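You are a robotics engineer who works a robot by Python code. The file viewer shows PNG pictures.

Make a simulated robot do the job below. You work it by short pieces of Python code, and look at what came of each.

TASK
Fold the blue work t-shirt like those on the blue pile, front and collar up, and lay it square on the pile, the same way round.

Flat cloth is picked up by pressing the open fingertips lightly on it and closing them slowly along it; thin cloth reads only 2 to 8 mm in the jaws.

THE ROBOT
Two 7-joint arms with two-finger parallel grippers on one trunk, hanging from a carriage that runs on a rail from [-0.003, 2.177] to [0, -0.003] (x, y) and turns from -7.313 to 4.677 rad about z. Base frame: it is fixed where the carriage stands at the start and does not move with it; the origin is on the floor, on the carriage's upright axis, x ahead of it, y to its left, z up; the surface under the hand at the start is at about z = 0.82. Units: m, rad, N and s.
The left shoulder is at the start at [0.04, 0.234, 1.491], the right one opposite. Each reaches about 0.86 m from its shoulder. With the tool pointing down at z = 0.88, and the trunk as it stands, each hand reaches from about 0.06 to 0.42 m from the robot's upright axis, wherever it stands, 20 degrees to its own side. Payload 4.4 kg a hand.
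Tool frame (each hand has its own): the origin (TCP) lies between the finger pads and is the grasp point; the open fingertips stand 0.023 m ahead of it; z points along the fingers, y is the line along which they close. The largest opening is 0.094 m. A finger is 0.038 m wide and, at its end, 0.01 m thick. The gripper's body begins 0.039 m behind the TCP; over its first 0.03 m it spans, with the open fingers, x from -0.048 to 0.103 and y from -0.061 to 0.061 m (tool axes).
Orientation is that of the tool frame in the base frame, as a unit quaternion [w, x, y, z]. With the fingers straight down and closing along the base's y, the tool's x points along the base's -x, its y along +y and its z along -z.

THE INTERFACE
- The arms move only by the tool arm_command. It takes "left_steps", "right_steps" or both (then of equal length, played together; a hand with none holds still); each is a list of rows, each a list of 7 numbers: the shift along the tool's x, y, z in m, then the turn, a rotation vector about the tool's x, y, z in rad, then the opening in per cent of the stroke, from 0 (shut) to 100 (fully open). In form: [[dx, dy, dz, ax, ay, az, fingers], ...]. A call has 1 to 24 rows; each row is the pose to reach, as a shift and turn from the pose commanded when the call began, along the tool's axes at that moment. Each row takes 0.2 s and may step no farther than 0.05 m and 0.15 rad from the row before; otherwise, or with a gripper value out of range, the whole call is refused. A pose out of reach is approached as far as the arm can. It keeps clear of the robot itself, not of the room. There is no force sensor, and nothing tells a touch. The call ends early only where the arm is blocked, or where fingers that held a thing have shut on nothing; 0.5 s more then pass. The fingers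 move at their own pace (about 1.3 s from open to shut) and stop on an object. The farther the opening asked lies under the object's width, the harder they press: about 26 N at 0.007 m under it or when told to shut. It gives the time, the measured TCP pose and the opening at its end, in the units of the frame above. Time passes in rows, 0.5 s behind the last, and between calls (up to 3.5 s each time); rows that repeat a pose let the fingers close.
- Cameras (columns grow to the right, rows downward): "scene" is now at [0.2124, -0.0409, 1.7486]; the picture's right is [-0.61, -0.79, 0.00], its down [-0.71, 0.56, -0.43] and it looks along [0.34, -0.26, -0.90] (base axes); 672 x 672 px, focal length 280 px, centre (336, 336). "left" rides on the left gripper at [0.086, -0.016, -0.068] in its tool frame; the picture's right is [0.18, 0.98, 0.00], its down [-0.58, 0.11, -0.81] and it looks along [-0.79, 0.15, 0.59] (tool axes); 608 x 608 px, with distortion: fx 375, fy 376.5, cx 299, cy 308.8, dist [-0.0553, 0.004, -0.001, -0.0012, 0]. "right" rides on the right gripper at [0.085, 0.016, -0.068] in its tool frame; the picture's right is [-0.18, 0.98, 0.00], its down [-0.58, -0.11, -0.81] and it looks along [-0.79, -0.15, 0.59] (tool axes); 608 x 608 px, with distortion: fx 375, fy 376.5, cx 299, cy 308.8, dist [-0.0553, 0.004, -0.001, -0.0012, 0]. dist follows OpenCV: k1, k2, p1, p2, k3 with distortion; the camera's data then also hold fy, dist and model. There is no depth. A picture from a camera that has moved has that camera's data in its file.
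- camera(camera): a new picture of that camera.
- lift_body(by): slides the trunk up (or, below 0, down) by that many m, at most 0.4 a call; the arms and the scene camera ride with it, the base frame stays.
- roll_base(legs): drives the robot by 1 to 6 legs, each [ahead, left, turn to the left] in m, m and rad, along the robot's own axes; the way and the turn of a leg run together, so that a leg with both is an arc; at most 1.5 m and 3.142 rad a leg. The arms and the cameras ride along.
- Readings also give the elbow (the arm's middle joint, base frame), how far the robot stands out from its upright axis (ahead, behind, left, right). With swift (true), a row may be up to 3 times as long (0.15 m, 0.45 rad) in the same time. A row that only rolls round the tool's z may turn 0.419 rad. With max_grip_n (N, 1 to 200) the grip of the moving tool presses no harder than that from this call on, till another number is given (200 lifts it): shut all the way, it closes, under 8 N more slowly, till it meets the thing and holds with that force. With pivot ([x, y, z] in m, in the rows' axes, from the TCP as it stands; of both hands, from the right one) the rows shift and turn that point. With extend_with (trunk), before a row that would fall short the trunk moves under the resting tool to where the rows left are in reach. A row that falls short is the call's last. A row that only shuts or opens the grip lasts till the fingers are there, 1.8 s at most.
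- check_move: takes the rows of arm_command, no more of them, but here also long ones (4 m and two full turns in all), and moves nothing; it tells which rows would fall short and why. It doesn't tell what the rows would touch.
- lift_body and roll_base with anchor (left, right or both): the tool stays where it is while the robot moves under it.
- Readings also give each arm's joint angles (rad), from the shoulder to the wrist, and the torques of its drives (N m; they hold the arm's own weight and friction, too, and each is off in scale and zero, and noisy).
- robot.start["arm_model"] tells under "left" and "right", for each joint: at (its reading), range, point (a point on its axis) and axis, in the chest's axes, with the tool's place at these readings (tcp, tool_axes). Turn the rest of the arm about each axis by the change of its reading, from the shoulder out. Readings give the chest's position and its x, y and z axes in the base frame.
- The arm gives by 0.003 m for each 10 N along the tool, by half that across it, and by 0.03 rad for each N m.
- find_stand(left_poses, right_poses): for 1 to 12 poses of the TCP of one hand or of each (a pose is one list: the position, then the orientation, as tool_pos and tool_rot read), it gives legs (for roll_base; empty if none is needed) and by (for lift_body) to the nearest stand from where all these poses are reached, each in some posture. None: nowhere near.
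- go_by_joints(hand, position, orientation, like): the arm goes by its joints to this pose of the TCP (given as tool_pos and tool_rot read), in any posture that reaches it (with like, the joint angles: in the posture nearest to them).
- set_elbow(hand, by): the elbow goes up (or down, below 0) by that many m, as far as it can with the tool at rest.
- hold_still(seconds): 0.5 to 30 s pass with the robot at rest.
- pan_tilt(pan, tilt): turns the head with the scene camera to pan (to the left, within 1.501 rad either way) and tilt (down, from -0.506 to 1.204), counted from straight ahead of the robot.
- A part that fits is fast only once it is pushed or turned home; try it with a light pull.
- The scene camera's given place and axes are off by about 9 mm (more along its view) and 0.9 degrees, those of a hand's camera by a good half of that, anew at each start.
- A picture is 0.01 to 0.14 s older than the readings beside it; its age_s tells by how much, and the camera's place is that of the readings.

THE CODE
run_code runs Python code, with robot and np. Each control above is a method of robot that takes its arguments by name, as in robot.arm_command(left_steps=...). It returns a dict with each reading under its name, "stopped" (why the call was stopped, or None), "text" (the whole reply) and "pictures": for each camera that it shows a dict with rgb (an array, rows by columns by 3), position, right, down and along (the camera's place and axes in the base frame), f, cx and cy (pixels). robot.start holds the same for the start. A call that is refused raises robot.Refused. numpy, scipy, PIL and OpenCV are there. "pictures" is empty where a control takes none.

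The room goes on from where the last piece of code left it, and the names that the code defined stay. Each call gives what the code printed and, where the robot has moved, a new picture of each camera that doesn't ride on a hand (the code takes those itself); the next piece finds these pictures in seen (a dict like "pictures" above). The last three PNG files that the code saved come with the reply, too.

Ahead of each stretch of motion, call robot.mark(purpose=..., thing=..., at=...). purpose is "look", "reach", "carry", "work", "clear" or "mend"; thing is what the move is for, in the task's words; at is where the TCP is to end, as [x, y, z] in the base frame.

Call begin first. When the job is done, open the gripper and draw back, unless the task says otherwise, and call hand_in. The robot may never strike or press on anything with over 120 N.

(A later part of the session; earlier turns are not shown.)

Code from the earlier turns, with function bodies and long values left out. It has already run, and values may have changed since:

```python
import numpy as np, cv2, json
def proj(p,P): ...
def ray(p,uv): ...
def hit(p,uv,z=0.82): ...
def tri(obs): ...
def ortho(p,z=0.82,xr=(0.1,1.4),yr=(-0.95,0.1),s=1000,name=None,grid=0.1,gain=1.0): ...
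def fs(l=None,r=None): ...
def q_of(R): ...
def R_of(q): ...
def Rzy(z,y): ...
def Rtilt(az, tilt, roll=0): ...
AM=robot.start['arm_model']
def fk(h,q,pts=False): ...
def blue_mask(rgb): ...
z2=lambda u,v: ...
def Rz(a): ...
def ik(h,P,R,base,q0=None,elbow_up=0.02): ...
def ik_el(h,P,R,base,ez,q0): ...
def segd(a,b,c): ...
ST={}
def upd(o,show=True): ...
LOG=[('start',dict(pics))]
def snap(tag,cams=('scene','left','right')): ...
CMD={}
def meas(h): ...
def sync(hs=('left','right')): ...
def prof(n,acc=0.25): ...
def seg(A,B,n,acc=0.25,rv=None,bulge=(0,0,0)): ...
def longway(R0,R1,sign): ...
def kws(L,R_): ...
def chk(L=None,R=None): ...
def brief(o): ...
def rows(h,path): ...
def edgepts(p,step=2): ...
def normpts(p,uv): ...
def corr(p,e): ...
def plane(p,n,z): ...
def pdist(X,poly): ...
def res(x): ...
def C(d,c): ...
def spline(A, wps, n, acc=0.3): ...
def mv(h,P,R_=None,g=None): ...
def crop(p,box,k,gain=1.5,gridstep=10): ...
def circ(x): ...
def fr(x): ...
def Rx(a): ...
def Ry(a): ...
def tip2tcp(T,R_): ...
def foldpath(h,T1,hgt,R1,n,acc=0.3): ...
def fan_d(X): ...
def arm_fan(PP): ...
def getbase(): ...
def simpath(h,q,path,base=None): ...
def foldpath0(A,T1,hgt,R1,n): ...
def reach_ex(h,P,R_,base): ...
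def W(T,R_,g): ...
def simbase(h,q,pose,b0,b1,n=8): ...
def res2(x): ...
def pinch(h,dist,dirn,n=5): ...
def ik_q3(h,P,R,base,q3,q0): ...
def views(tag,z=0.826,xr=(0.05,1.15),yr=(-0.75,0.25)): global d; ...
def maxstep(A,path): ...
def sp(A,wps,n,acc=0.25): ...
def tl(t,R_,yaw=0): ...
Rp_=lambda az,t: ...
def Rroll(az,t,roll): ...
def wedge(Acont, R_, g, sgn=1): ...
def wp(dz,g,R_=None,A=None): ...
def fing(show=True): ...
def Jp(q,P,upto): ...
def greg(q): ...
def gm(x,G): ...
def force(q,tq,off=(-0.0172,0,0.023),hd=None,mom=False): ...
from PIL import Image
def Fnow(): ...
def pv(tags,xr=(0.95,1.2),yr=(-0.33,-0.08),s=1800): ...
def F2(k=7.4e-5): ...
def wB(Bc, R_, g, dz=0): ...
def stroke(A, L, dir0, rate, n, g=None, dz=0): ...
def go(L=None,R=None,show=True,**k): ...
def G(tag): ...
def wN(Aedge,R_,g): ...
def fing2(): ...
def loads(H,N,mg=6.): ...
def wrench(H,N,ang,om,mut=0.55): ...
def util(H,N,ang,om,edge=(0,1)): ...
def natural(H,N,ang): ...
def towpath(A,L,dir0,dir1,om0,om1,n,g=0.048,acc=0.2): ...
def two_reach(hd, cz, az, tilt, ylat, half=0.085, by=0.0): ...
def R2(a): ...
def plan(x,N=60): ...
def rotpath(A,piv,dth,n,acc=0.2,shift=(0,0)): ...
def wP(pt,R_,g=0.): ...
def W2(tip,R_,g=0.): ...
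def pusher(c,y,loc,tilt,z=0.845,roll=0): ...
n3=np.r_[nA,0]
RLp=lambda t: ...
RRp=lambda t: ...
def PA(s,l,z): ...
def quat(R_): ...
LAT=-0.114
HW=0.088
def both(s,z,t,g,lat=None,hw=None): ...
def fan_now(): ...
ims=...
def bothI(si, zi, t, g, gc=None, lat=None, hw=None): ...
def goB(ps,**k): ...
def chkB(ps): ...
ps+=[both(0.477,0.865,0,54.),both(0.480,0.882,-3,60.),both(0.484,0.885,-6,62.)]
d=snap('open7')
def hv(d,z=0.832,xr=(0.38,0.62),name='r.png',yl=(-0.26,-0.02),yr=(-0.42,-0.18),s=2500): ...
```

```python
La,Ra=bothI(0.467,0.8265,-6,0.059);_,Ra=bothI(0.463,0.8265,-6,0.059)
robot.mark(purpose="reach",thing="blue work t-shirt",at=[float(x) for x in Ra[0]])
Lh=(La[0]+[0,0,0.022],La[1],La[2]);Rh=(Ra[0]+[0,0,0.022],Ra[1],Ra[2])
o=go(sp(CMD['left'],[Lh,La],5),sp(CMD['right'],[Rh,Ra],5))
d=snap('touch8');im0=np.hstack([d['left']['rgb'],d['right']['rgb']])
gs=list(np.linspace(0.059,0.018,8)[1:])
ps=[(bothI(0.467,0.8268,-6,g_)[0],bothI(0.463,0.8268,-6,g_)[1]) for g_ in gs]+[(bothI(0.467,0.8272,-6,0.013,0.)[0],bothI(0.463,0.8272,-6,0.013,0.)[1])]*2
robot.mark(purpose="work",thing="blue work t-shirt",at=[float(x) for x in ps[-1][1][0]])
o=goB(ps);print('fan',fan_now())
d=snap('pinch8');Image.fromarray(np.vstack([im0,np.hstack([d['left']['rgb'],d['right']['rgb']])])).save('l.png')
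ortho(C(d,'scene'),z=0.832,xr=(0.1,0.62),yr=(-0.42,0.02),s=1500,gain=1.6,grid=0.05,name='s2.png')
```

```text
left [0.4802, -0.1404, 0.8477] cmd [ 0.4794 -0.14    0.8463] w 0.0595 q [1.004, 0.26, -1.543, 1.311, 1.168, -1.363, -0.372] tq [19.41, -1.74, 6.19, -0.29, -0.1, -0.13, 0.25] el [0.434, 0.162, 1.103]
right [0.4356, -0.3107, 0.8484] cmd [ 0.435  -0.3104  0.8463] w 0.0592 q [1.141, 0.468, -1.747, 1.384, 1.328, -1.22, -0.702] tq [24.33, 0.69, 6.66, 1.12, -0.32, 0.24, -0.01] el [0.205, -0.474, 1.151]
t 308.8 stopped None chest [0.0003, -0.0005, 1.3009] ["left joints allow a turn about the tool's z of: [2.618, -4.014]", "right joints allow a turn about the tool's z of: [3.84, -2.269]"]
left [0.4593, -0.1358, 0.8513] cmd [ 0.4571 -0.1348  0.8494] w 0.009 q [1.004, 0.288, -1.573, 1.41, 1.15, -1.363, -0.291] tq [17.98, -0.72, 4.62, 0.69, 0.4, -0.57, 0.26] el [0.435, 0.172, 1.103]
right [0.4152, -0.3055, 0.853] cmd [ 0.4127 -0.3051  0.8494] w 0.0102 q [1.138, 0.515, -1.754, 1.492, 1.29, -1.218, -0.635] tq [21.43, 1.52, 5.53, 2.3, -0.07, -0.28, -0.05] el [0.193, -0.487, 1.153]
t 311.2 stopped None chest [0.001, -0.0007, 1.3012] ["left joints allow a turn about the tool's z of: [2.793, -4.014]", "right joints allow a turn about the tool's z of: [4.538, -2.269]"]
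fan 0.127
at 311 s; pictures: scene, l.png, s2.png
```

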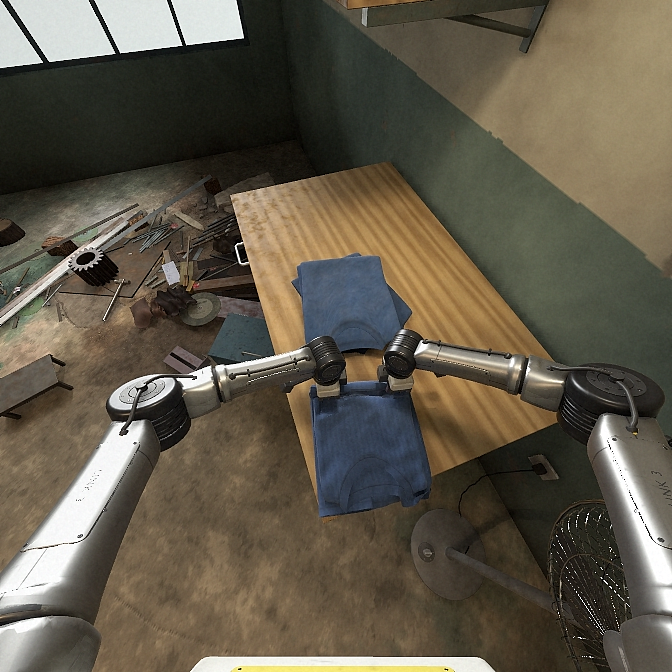

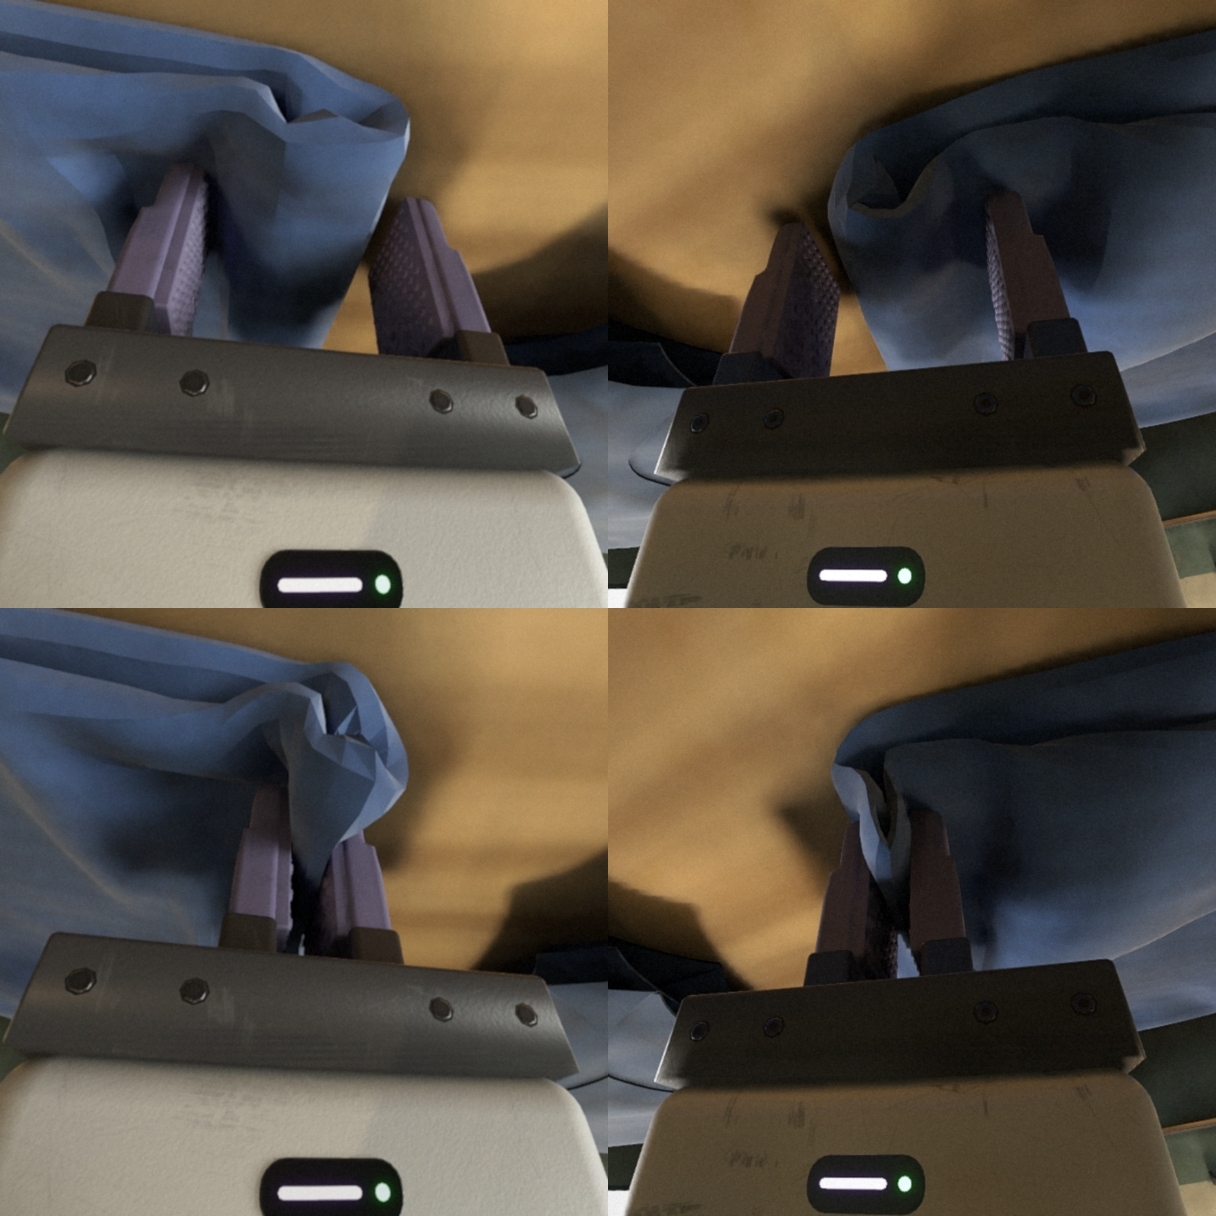

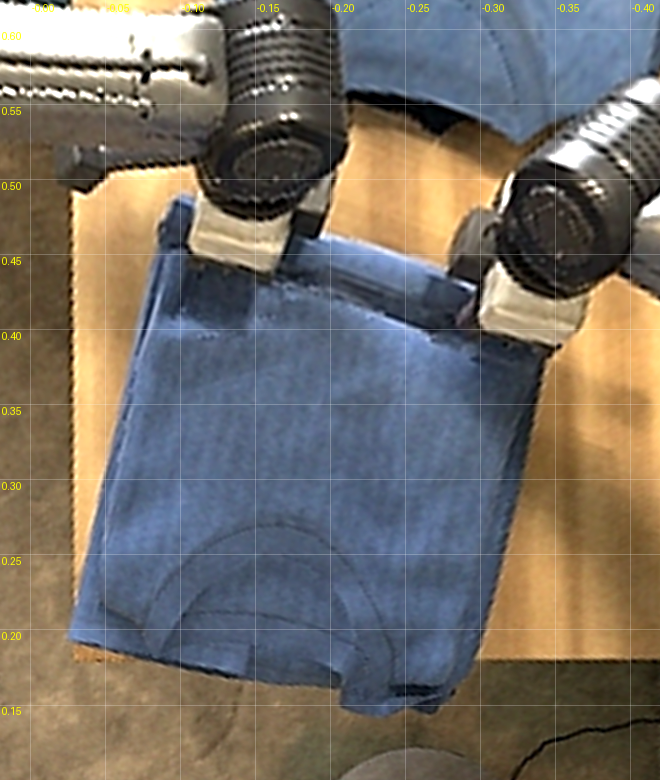

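```python
def wI(si,zi,t,gc=0.,g=0.01): return bothI(si,zi,t,g,gc)
def spB(wps,n,acc=0.25):
    while True:
        pl=sp(CMD['left'],[w[0] for w in wps],n,acc);pr=sp(CMD['right'],[w[1] for w in wps],len(pl),acc)
        if len(pl)==len(pr): return list(zip(pl,pr))
        n=len(pr)
ps=spB([wI(0.472,0.92,-2),wI(0.51,1.02,5),wI(0.59,1.075,15)],15)
r=chkB(ps)
if 'every row' in r['text']:
    robot.mark(purpose="carry",thing="blue work t-shirt",at=[float(x) for x in ps[-1][1][0]])
    o=goB(ps);print('fan',fan_now())
    d=snap('lift8');Image.fromarray(np.hstack([d['left']['rgb'],d['right']['rgb']])).save('l.png')
    Image.fromarray(d['scene']['rgb'][220:520,220:480]).resize((780,900),Image.BICUBIC).save('s2.png')
```

```text
CHECK every row is in reach
left [0.5668, -0.161, 1.0985] cmd [ 0.5671 -0.1608  1.0985] w 0.0086 q [1.381, 0.333, -1.428, 1.548, 1.136, -1.581, -0.274] tq [22.79, 0.16, 8.31, -0.75, -0.25, -0.3, 0.29] el [0.486, 0.172, 1.236]
right [0.5256, -0.3322, 1.0981] cmd [ 0.5266 -0.3321  1.0985] w 0.0096 q [1.511, 0.546, -1.613, 1.588, 1.3, -1.349, -0.607] tq [28.97, 0.28, 9.48, 0.98, -0.58, 0.4, -0.16] el [0.216, -0.506, 1.28]
t 315.3 stopped None chest [0.0, -0.0003, 1.3006] ["left joints allow a turn about the tool's z of: [2.793, -3.665]", "right joints allow a turn about the tool's z of: [4.014, -2.443]"]
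fan 0.173
at 315 s; pictures: scene, l.png, s2.png
```

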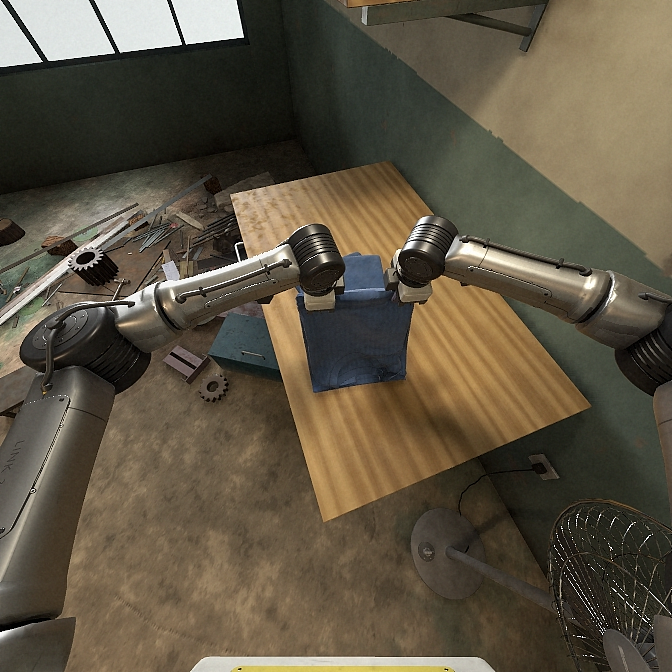

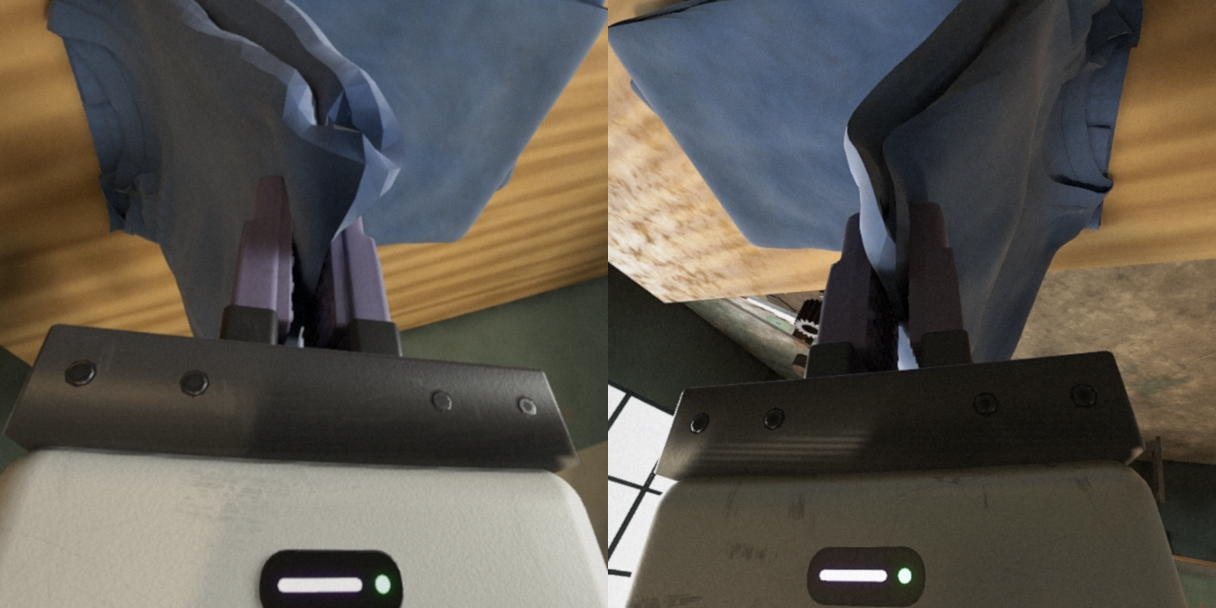

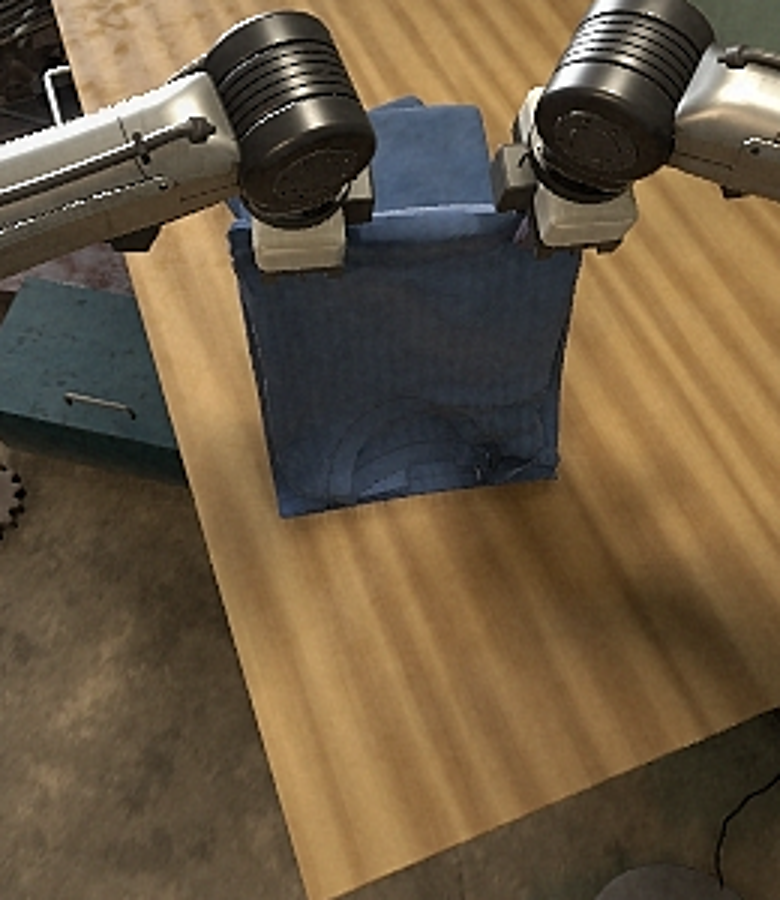

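```python
views('resume',z=0.876,xr=(0.25,1.35),yr=(-0.8,0.1))
Image.fromarray(d['scene']['rgb']).resize((1008,1008),Image.LANCZOS).save('s2.png')
print(getbase(),fan_now())
print([l[0] for l in LOG])
```

```text
(-0.0003, np.float64(-0.3478739282907858), 1.3006) 0.173
['start', 'turned', 'low', 'hover1', 'touch1', 'pinch1', 'drag1', 'fold1', 'rel1', 'smooth1', 'turn2', 'hover2', 'pinch2', 'regrip2', 'regrip2', 'pinch2b', 'fold2', 'rel2', 'hemhover', 'pinch3', 'lift3', 'plow2', 'smooth2', 'slide1', 'slide2', 'turn3', 'hover4', 'pinch4', 'lift4', 'out4', 'fold4', 'rel4', 'smooth4', 'out5', 'low5', 'hover5', 'touch5', 'drag5', 'push5', 'push5b', 'touch6', 'drag6', 'wedge0', 'wedge1', 'pull1', 'wedge2', 'wedge3', 'pull2', 'lat1', 'pull3', 'press4', 'pull4', 'lat2', 'lat3', 'press5', 'pull5', 'lat4', 'lat5', 'press6', 'pull6', 'press7', 'press7b', 'hover8', 'press8', 'pull8', 'press9', 'pull9', 'lat6', 'press10', 'lat10', 'tow1', 'tow2', 'h11', 'press11', 'tow3', 'tow4', 'push6', 'push7', 'push8', 'face5', 'hover6', 'touch7', 'pinch7', 'open7', 'touch8', 'pinch8', 'lift8', 'resume']
at 319 s; pictures: s.png, l.png, s2.png
```

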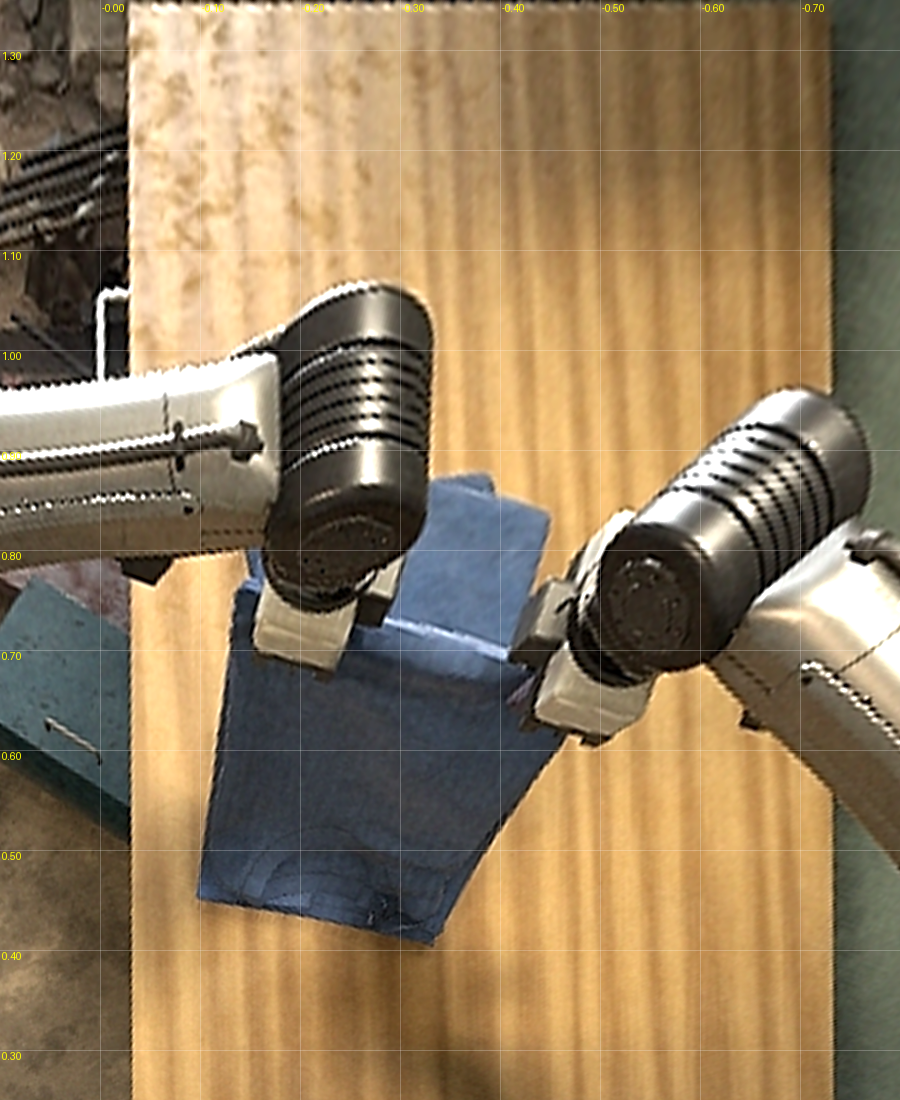

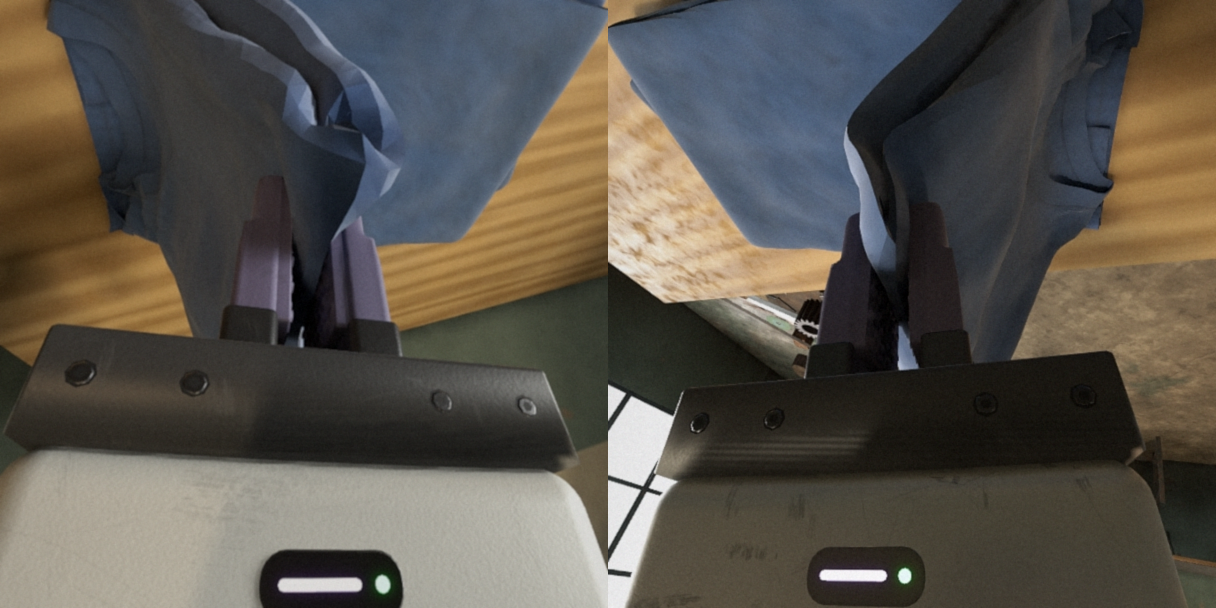

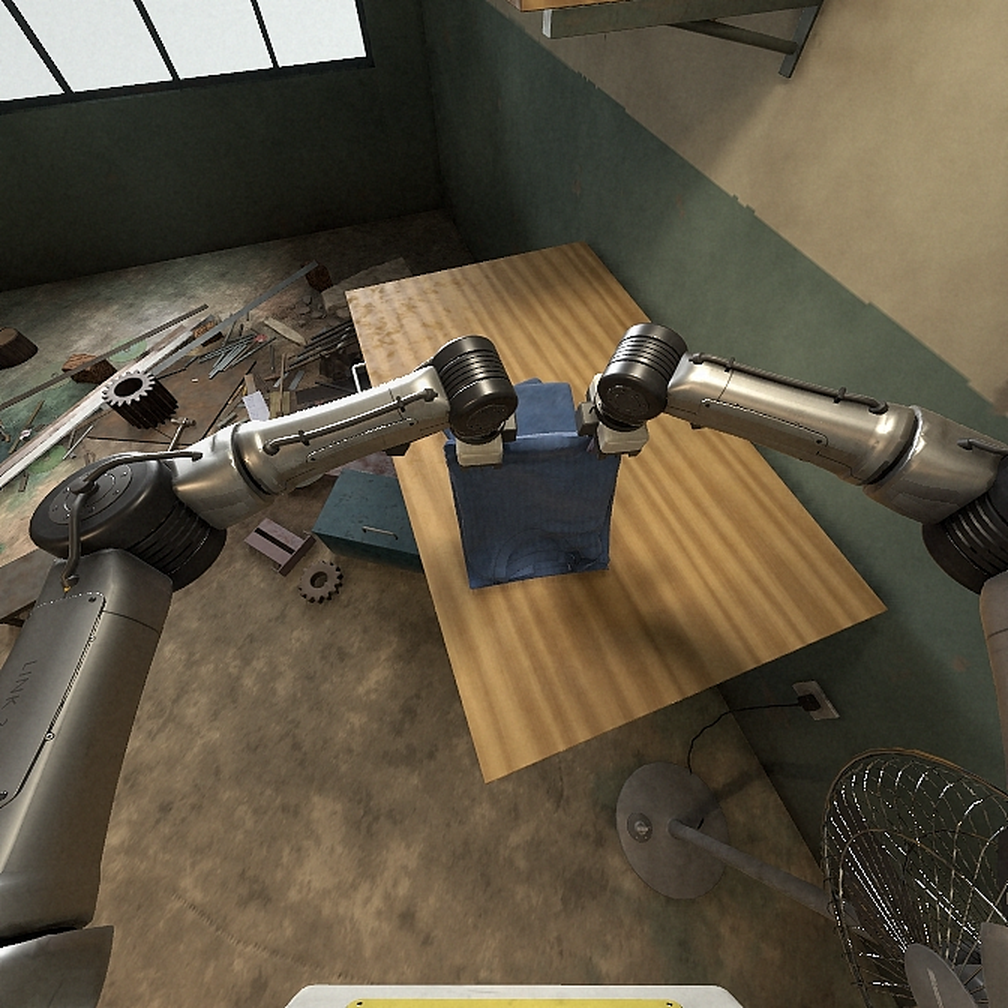

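```python
ps=spB([wI(0.65,1.06,23),wI(0.70,1.03,30)],9)
r=chkB(ps)
if 'every row' in r['text']:
    robot.mark(purpose='carry',thing='blue work t-shirt',at=list(map(float,np.round(ps[-1][1][0],3))))
    o=goB(ps)
    print(fan_now())
    views('lay1',z=0.876,xr=(0.25,1.35),yr=(-0.8,0.1))
    Image.fromarray(d['scene']['rgb']).resize((1008,1008),Image.LANCZOS).save('s2.png')
```

```text
CHECK every row is in reach
left [0.6679, -0.1846, 1.052] cmd [ 0.6683 -0.1847  1.0524] w 0.0083 q [1.347, 0.246, -1.508, 1.215, 0.888, -1.278, -0.4] tq [24.78, -0.62, 7.89, -1.31, -0.48, -0.07, 0.29] el [0.479, 0.14, 1.221]
right [0.6271, -0.3564, 1.052] cmd [ 0.6278 -0.356   1.0524] w 0.0093 q [1.412, 0.393, -1.611, 1.223, 1.077, -1.054, -0.714] tq [32.92, 0.36, 8.63, 1.11, -0.79, 0.59, -0.03] el [0.251, -0.463, 1.243]
t 324.8 stopped None chest [0.0, -0.0003, 1.301] ["left joints allow a turn about the tool's z of: [2.793, -4.189]", "right joints allow a turn about the tool's z of: [4.712, -2.443]"]
0.183
at 325 s; pictures: scene, s.png, l.png, s2.png
```

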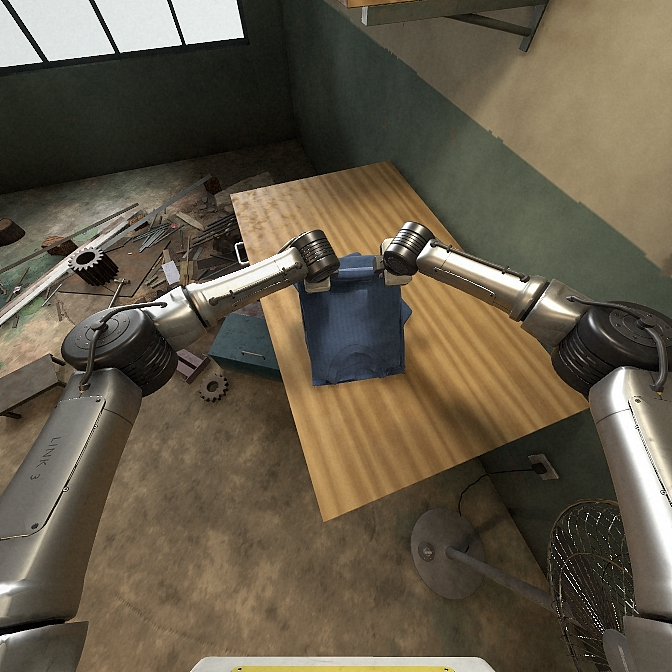

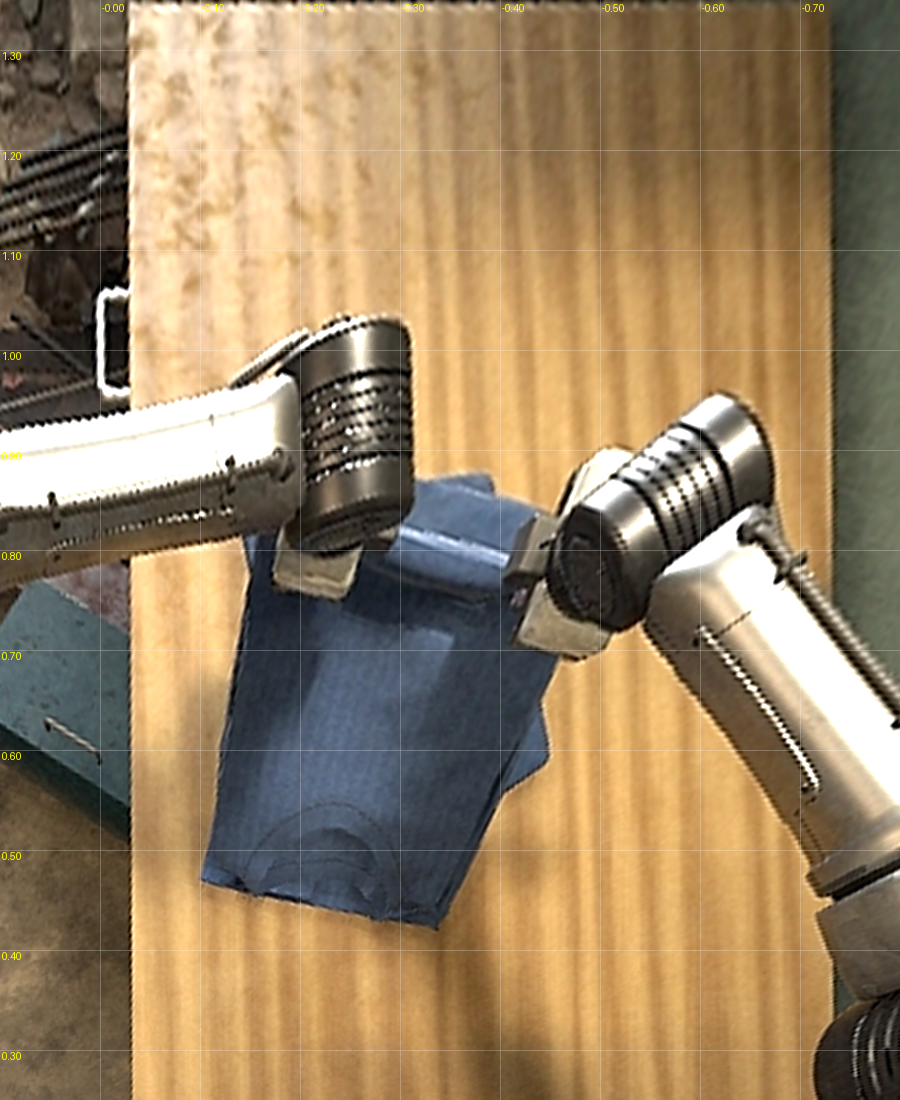

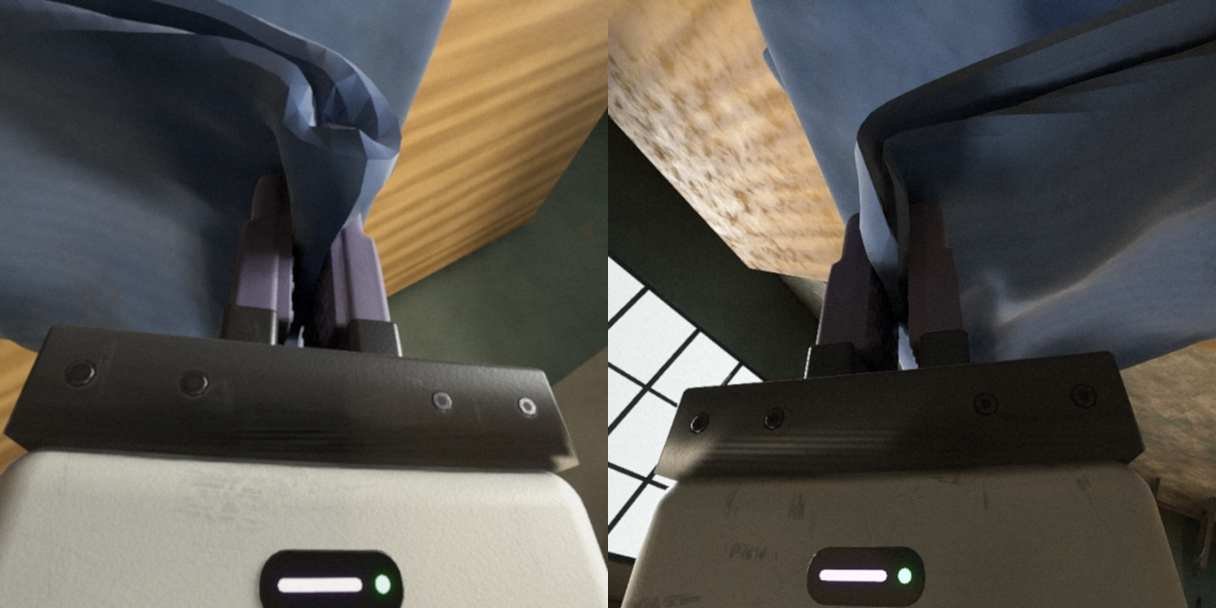

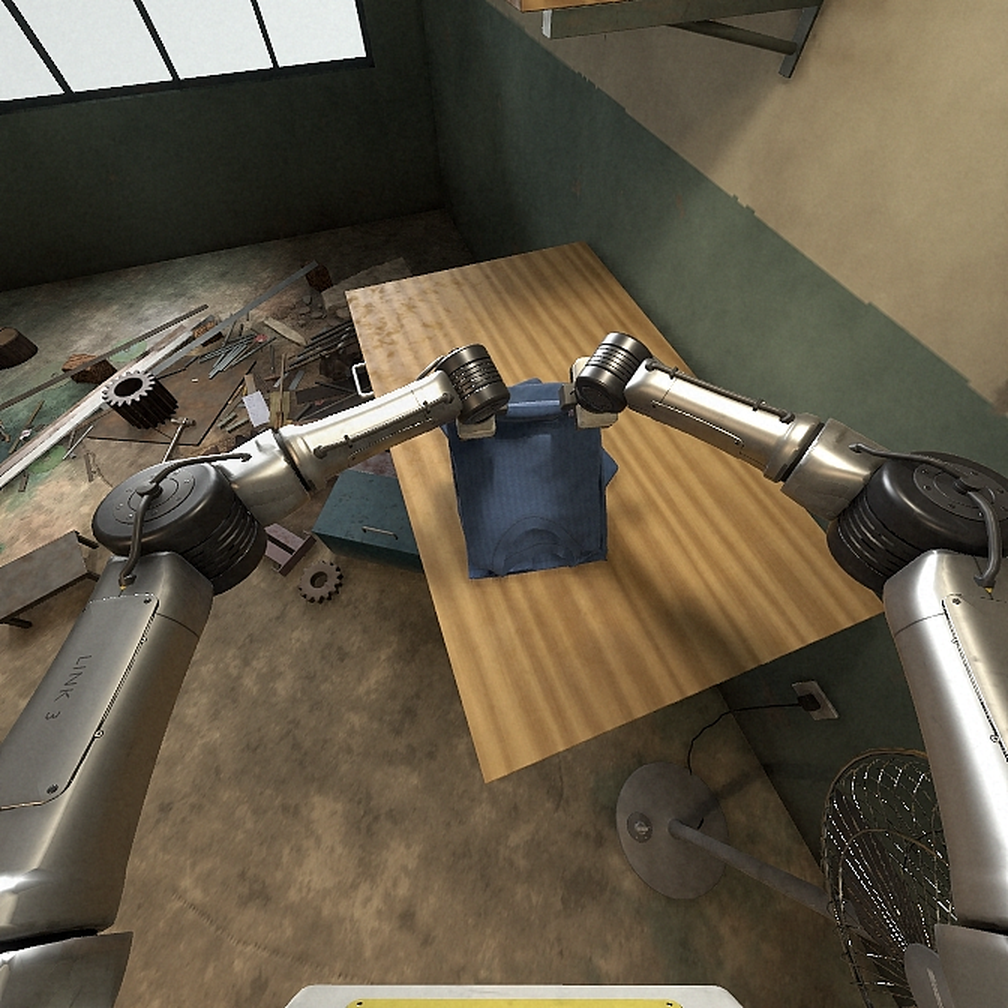

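```python
by,hd,cz=getbase()
qL=np.array(ST['left_joint angles']);qR=np.array(ST['right_joint angles'])
for czz in (1.2,1.12,1.08,1.04):
    print('cz',czz)
    for w in [wI(0.70,1.03,30),wI(0.80,0.96,45),wI(0.85,0.925,57),wI(0.86,0.93,60),wI(0.85,0.91,50)]:
        s=''
        for h,p,q0 in(('left',w[0],qL),('right',w[1],qR)):
            q,e1,e2,PP=ik_el(h,p[0],p[1],(by,hd,czz),czz-0.03,q0)
            s+=' %s ex %.3f err %.4f %.3f el %s fan %.3f q %s|'%(h[0],reach_ex(h,p[0],p[1],(by,hd,czz)),e1,e2,np.round(PP[3],2),arm_fan(PP) if h=='right' else 9,np.round(q,2))
        print(s)
print(AM['right']['range'])
print(ST['text'])
```

```text
cz 1.2
 l ex 0.601 err 0.0000 0.000 el [0.49 0.14 1.17] fan 9.000 q [ 1.48  0.26 -1.43  1.27  0.98 -1.42 -0.44]| r ex 0.600 err 0.0000 0.000 el [ 0.25 -0.47  1.17] fan 0.142 q [ 1.47  0.41 -1.42  1.28  1.09 -1.27 -0.79]|
 l ex 0.665 err 0.0000 0.000 el [0.47 0.08 1.17] fan 9.000 q [ 1.51  0.1  -1.85  0.84  0.97 -0.89 -0.37]| r ex 0.669 err 0.0000 0.000 el [ 0.29 -0.4   1.17] fan 0.176 q [ 1.51  0.19 -1.86  0.8   1.19 -0.67 -0.77]|
 l ex 0.701 err 0.0001 0.000 el [0.43 0.01 1.13] fan 9.000 q [ 1.45 -0.17 -2.52  0.34  1.38 -0.48 -0.28]| r ex 0.706 err 0.0036 0.003 el [ 0.32 -0.3   1.11] fan 0.180 q [ 1.33 -0.08 -1.69  0.18  1.25 -0.35 -1.13]|
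 l ex 0.706 err 0.0027 0.003 el [ 0.42 -0.    1.11] fan 9.000 q [ 1.26 -0.19 -0.89  0.17 -0.03 -0.53 -0.59]| r ex 0.712 err 0.0088 0.006 el [ 0.32 -0.3   1.11] fan 0.180 q [ 1.34 -0.08 -1.76  0.18  1.23 -0.29 -1.05]|
 l ex 0.713 err 0.0088 0.012 el [ 0.42 -0.    1.11] fan 9.000 q [ 1.27 -0.19 -0.81  0.18  0.16 -0.65 -0.82]| r ex 0.719 err 0.0154 0.017 el [ 0.32 -0.3   1.11] fan 0.180 q [ 1.33 -0.08 -1.58  0.18  1.26 -0.47 -1.25]|
cz 1.12
 l ex 0.605 err 0.0000 0.000 el [0.48 0.13 1.09] fan 9.000 q [ 1.46  0.21 -1.14  1.25  0.86 -1.64 -0.58]| r ex 0.604 err 0.0000 0.000 el [ 0.26 -0.45  1.09] fan 0.127 q [ 1.45  0.35 -1.12  1.25  0.99 -1.51 -0.9 ]|
 l ex 0.657 err 0.0000 0.000 el [0.48 0.1  1.09] fan 9.000 q [ 1.48  0.14 -1.46  0.9   0.79 -1.12 -0.55]| r ex 0.661 err 0.0000 0.000 el [ 0.29 -0.41  1.09] fan 0.141 q [ 1.48  0.23 -1.44  0.87  0.98 -0.93 -0.91]|
 l ex 0.686 err 0.0000 0.000 el [0.46 0.06 1.09] fan 9.000 q [ 1.51  0.01 -1.84  0.62  0.82 -0.75 -0.35]| r ex 0.692 err 0.0000 0.000 el [ 0.31 -0.36  1.09] fan 0.148 q [ 1.52  0.07 -1.89  0.54  1.18 -0.48 -0.8 ]|
 l ex 0.690 err 0.0000 0.000 el [0.46 0.05 1.09] fan 9.000 q [ 1.52 -0.02 -1.91  0.55  0.82 -0.69 -0.31]| r ex 0.697 err 0.0000 0.000 el [ 0.32 -0.34  1.09] fan 0.148 q [ 1.53  0.02 -2.03  0.44  1.31 -0.38 -0.8 ]|
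 l ex 0.698 err 0.0000 0.000 el [0.44 0.02 1.09] fan 9.000 q [ 1.52 -0.09 -2.01  0.41  1.25 -0.7  -0.6 ]| r ex 0.705 err 0.0021 0.003 el [ 0.32 -0.3   1.07] fan 0.148 q [ 1.45 -0.08 -1.58  0.18  1.35 -0.59 -1.3 ]|
cz 1.08
 l ex 0.612 err 0.0000 0.000 el [0.48 0.11 1.05] fan 9.000 q [ 1.44  0.15 -0.97  1.21  0.76 -1.76 -0.67]| r ex 0.611 err 0.0000 0.000 el [ 0.27 -0.44  1.05] fan 0.126 q [ 1.44  0.29 -0.95  1.22  0.9  -1.63 -0.98]|
 l ex 0.657 err 0.0000 0.000 el [0.47 0.09 1.05] fan 9.000 q [ 1.47  0.12 -1.27  0.91  0.7  -1.22 -0.65]| r ex 0.661 err 0.0000 0.000 el [ 0.29 -0.41  1.05] fan 0.135 q [ 1.46  0.21 -1.24  0.87  0.89 -1.05 -0.99]|
 l ex 0.682 err 0.0000 0.000 el [0.46 0.07 1.05] fan 9.000 q [ 1.49  0.05 -1.56  0.67  0.67 -0.87 -0.48]| r ex 0.688 err 0.0000 0.000 el [ 0.31 -0.37  1.05] fan 0.144 q [ 1.49  0.11 -1.54  0.6   0.96 -0.63 -0.9 ]|
 l ex 0.686 err 0.0000 0.000 el [0.46 0.06 1.05] fan 9.000 q [ 1.49  0.02 -1.57  0.62  0.63 -0.81 -0.46]| r ex 0.692 err 0.0000 0.000 el [ 0.31 -0.36  1.05] fan 0.145 q [ 1.49  0.08 -1.56  0.52  0.96 -0.55 -0.91]|
 l ex 0.694 err 0.0000 0.000 el [0.45 0.04 1.05] fan 9.000 q [ 1.48 -0.03 -1.51  0.49  0.83 -0.87 -0.68]| r ex 0.701 err 0.0000 0.000 el [ 0.32 -0.32  1.05] fan 0.145 q [ 1.48 -0.03 -1.38  0.31  1.1  -0.69 -1.23]|
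cz 1.04
 l ex 0.620 err 0.0000 0.000 el [0.47 0.08 1.01] fan 9.000 q [ 1.43  0.05 -0.76  1.16  0.58 -1.87 -0.8 ]| r ex 0.619 err 0.0000 0.000 el [ 0.29 -0.41  1.01] fan 0.131 q [ 1.43  0.2  -0.74  1.17  0.74 -1.76 -1.09]|
 l ex 0.659 err 0.0000 0.000 el [0.47 0.08 1.01] fan 9.000 q [ 1.45  0.08 -1.06  0.89  0.58 -1.32 -0.76]| r ex 0.663 err 0.0000 0.000 el [ 0.3  -0.4   1.01] fan 0.136 q [ 1.45  0.17 -1.02  0.85  0.76 -1.17 -1.09]|
 l ex 0.680 err 0.0000 0.000 el [0.46 0.07 1.01] fan 9.000 q [ 1.47  0.04 -1.31  0.69  0.55 -0.96 -0.61]| r ex 0.686 err 0.0000 0.000 el [ 0.31 -0.37  1.01] fan 0.142 q [ 1.47  0.11 -1.25  0.62  0.8  -0.75 -1.02]|
 l ex 0.684 err 0.0000 0.000 el [0.46 0.06 1.01] fan 9.000 q [ 1.47  0.02 -1.3   0.64  0.49 -0.91 -0.6 ]| r ex 0.691 err 0.0000 0.000 el [ 0.31 -0.36  1.01] fan 0.143 q [ 1.46  0.07 -1.22  0.55  0.76 -0.68 -1.04]|
 l ex 0.693 err 0.0000 0.000 el [0.45 0.04 1.01] fan 9.000 q [ 1.46 -0.04 -1.14  0.52  0.57 -0.99 -0.8 ]| r ex 0.700 err 0.0000 0.000 el [ 0.32 -0.32  1.01] fan 0.144 q [ 1.43 -0.06 -0.71  0.37  0.52 -0.85 -1.34]|
[[-1.15192, 2.96706], [-0.40143, 2.56563], [-2.56563, 2.56563], [0.03491, 2.51327], [-2.86234, 2.86234], [-2.00713, 2.00713], [-3.00197, 3.00197]]
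time_s: 324.8
left_tool_pos: [0.6679, -0.1846, 1.052]
left_tool_rot: [0.201, 0.759, 0.599, 0.16]
left_grip_width: 0.0083
left_joint angles: [1.347, 0.246, -1.508, 1.215, 0.888, -1.278, -0.4]
left_joint torques: [24.78, -0.62, 7.89, -1.31, -0.48, -0.07, 0.29]
left_elbow: [0.479, 0.14, 1.221]
right_tool_pos: [0.6271, -0.3564, 1.052]
right_tool_rot: [0.16, -0.599, 0.759, -0.201]
right_grip_width: 0.0093
right_joint angles: [1.412, 0.393, -1.611, 1.223, 1.077, -1.054, -0.714]
right_joint torques: [32.92, 0.36, 8.63, 1.11, -0.79, 0.59, -0.03]
right_elbow: [0.251, -0.463, 1.243]
left joints allow a turn about the tool's z of: [2.793, -4.189]
right joints allow a turn about the tool's z of: [4.712, -2.443]
trunk travel left (down, up): [-0.438, 0.332]
robot x, y, heading: [-0.0051, -0.0008, -0.349]
stands out: [0.74, 0.09, 0.37, 0.42]
chest position: [0.0, -0.0003, 1.301]
chest axes: [[0.9401, -0.3409, -0.0001], [0.3409, 0.9401, 0.0], [0.0001, 0.0, 1.0]]
head pan, tilt: [0.002, 1.049]
at 325 s; pictures: none, as the robot has not moved
```

```python
robot.mark(purpose='carry',thing='blue work t-shirt',at=list(map(float,np.round(wI(0.85,0.925,57)[1][0],3))))
o=robot.lift_body(by=-0.20,anchor='both');upd(o,False);sync();brief(o);print(fan_now())
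ps=spB([wI(0.76,0.99,40),wI(0.81,0.955,49),wI(0.84,0.935,55)],11)
r=chkB(ps)
```

```text
left [0.6683, -0.1847, 1.0532] cmd [ 0.6683 -0.1847  1.0532] w 0.0083 q [1.621, 0.243, -1.381, 1.23, 1.089, -1.532, -0.506] tq [26.44, -0.27, 7.83, -1.45, -0.55, 0.05, 0.26] el [0.486, 0.137, 1.127]
right [0.6269, -0.3562, 1.0526] cmd [ 0.6269 -0.3562  1.0526] w 0.0093 q [1.691, 0.4, -1.513, 1.241, 1.292, -1.318, -0.813] tq [32.23, 0.22, 8.52, -0.53, -0.81, 0.81, -0.03] el [0.251, -0.465, 1.1469]
t 328.6 stopped None chest [0.0001, -0.0003, 1.1028] []
0.124
CHECK every row is in reach
at 329 s; pictures: scene
```

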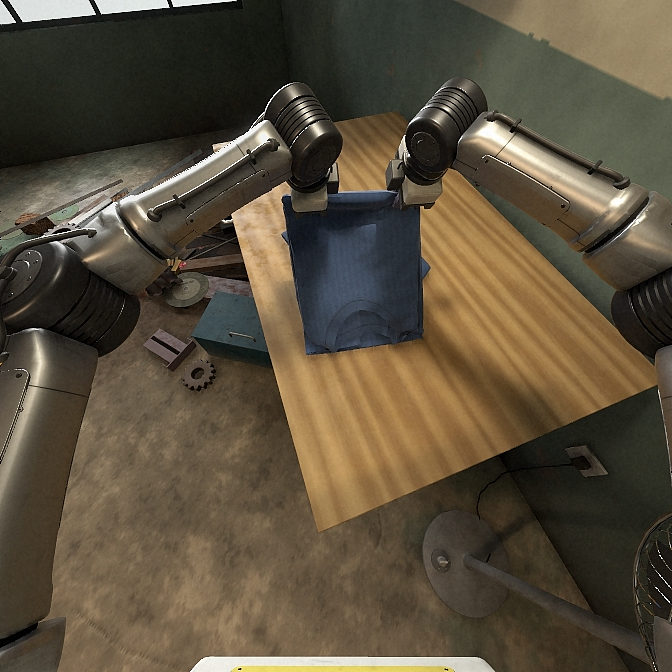

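```python
o=goB(ps);print(fan_now())
views('lay2',z=0.885,xr=(0.35,1.05),yr=(-0.65,0.05))
Image.fromarray(d['scene']['rgb'][100:400,200:520]).resize((1280,1200),Image.LANCZOS).save('s2.png')
```

```text
left [0.796, -0.216, 0.9522] cmd [ 0.7959 -0.2149  0.9523] w 0.0083 q [1.456, 0.065, -1.491, 0.723, 0.635, -0.915, -0.494] tq [28.15, -0.77, 4.69, -1.53, -0.59, 0.09, 0.27] el [0.466, 0.072, 1.062]
right [0.7559, -0.3863, 0.9522] cmd [ 0.7555 -0.3861  0.9523] w 0.009 q [1.47, 0.143, -1.525, 0.668, 0.929, -0.663, -0.878] tq [36.43, -0.24, 5.61, 0.94, -0.64, 1.15, -0.08] el [0.301, -0.383, 1.066]
t 332.3 stopped None chest [-0.0001, -0.0003, 1.1028] ["left joints allow a turn about the tool's z of: [2.793, -4.189]", "right joints allow a turn about the tool's z of: [4.712, -2.269]"]
0.144
at 332 s; pictures: scene, s.png, l.png, s2.png
```

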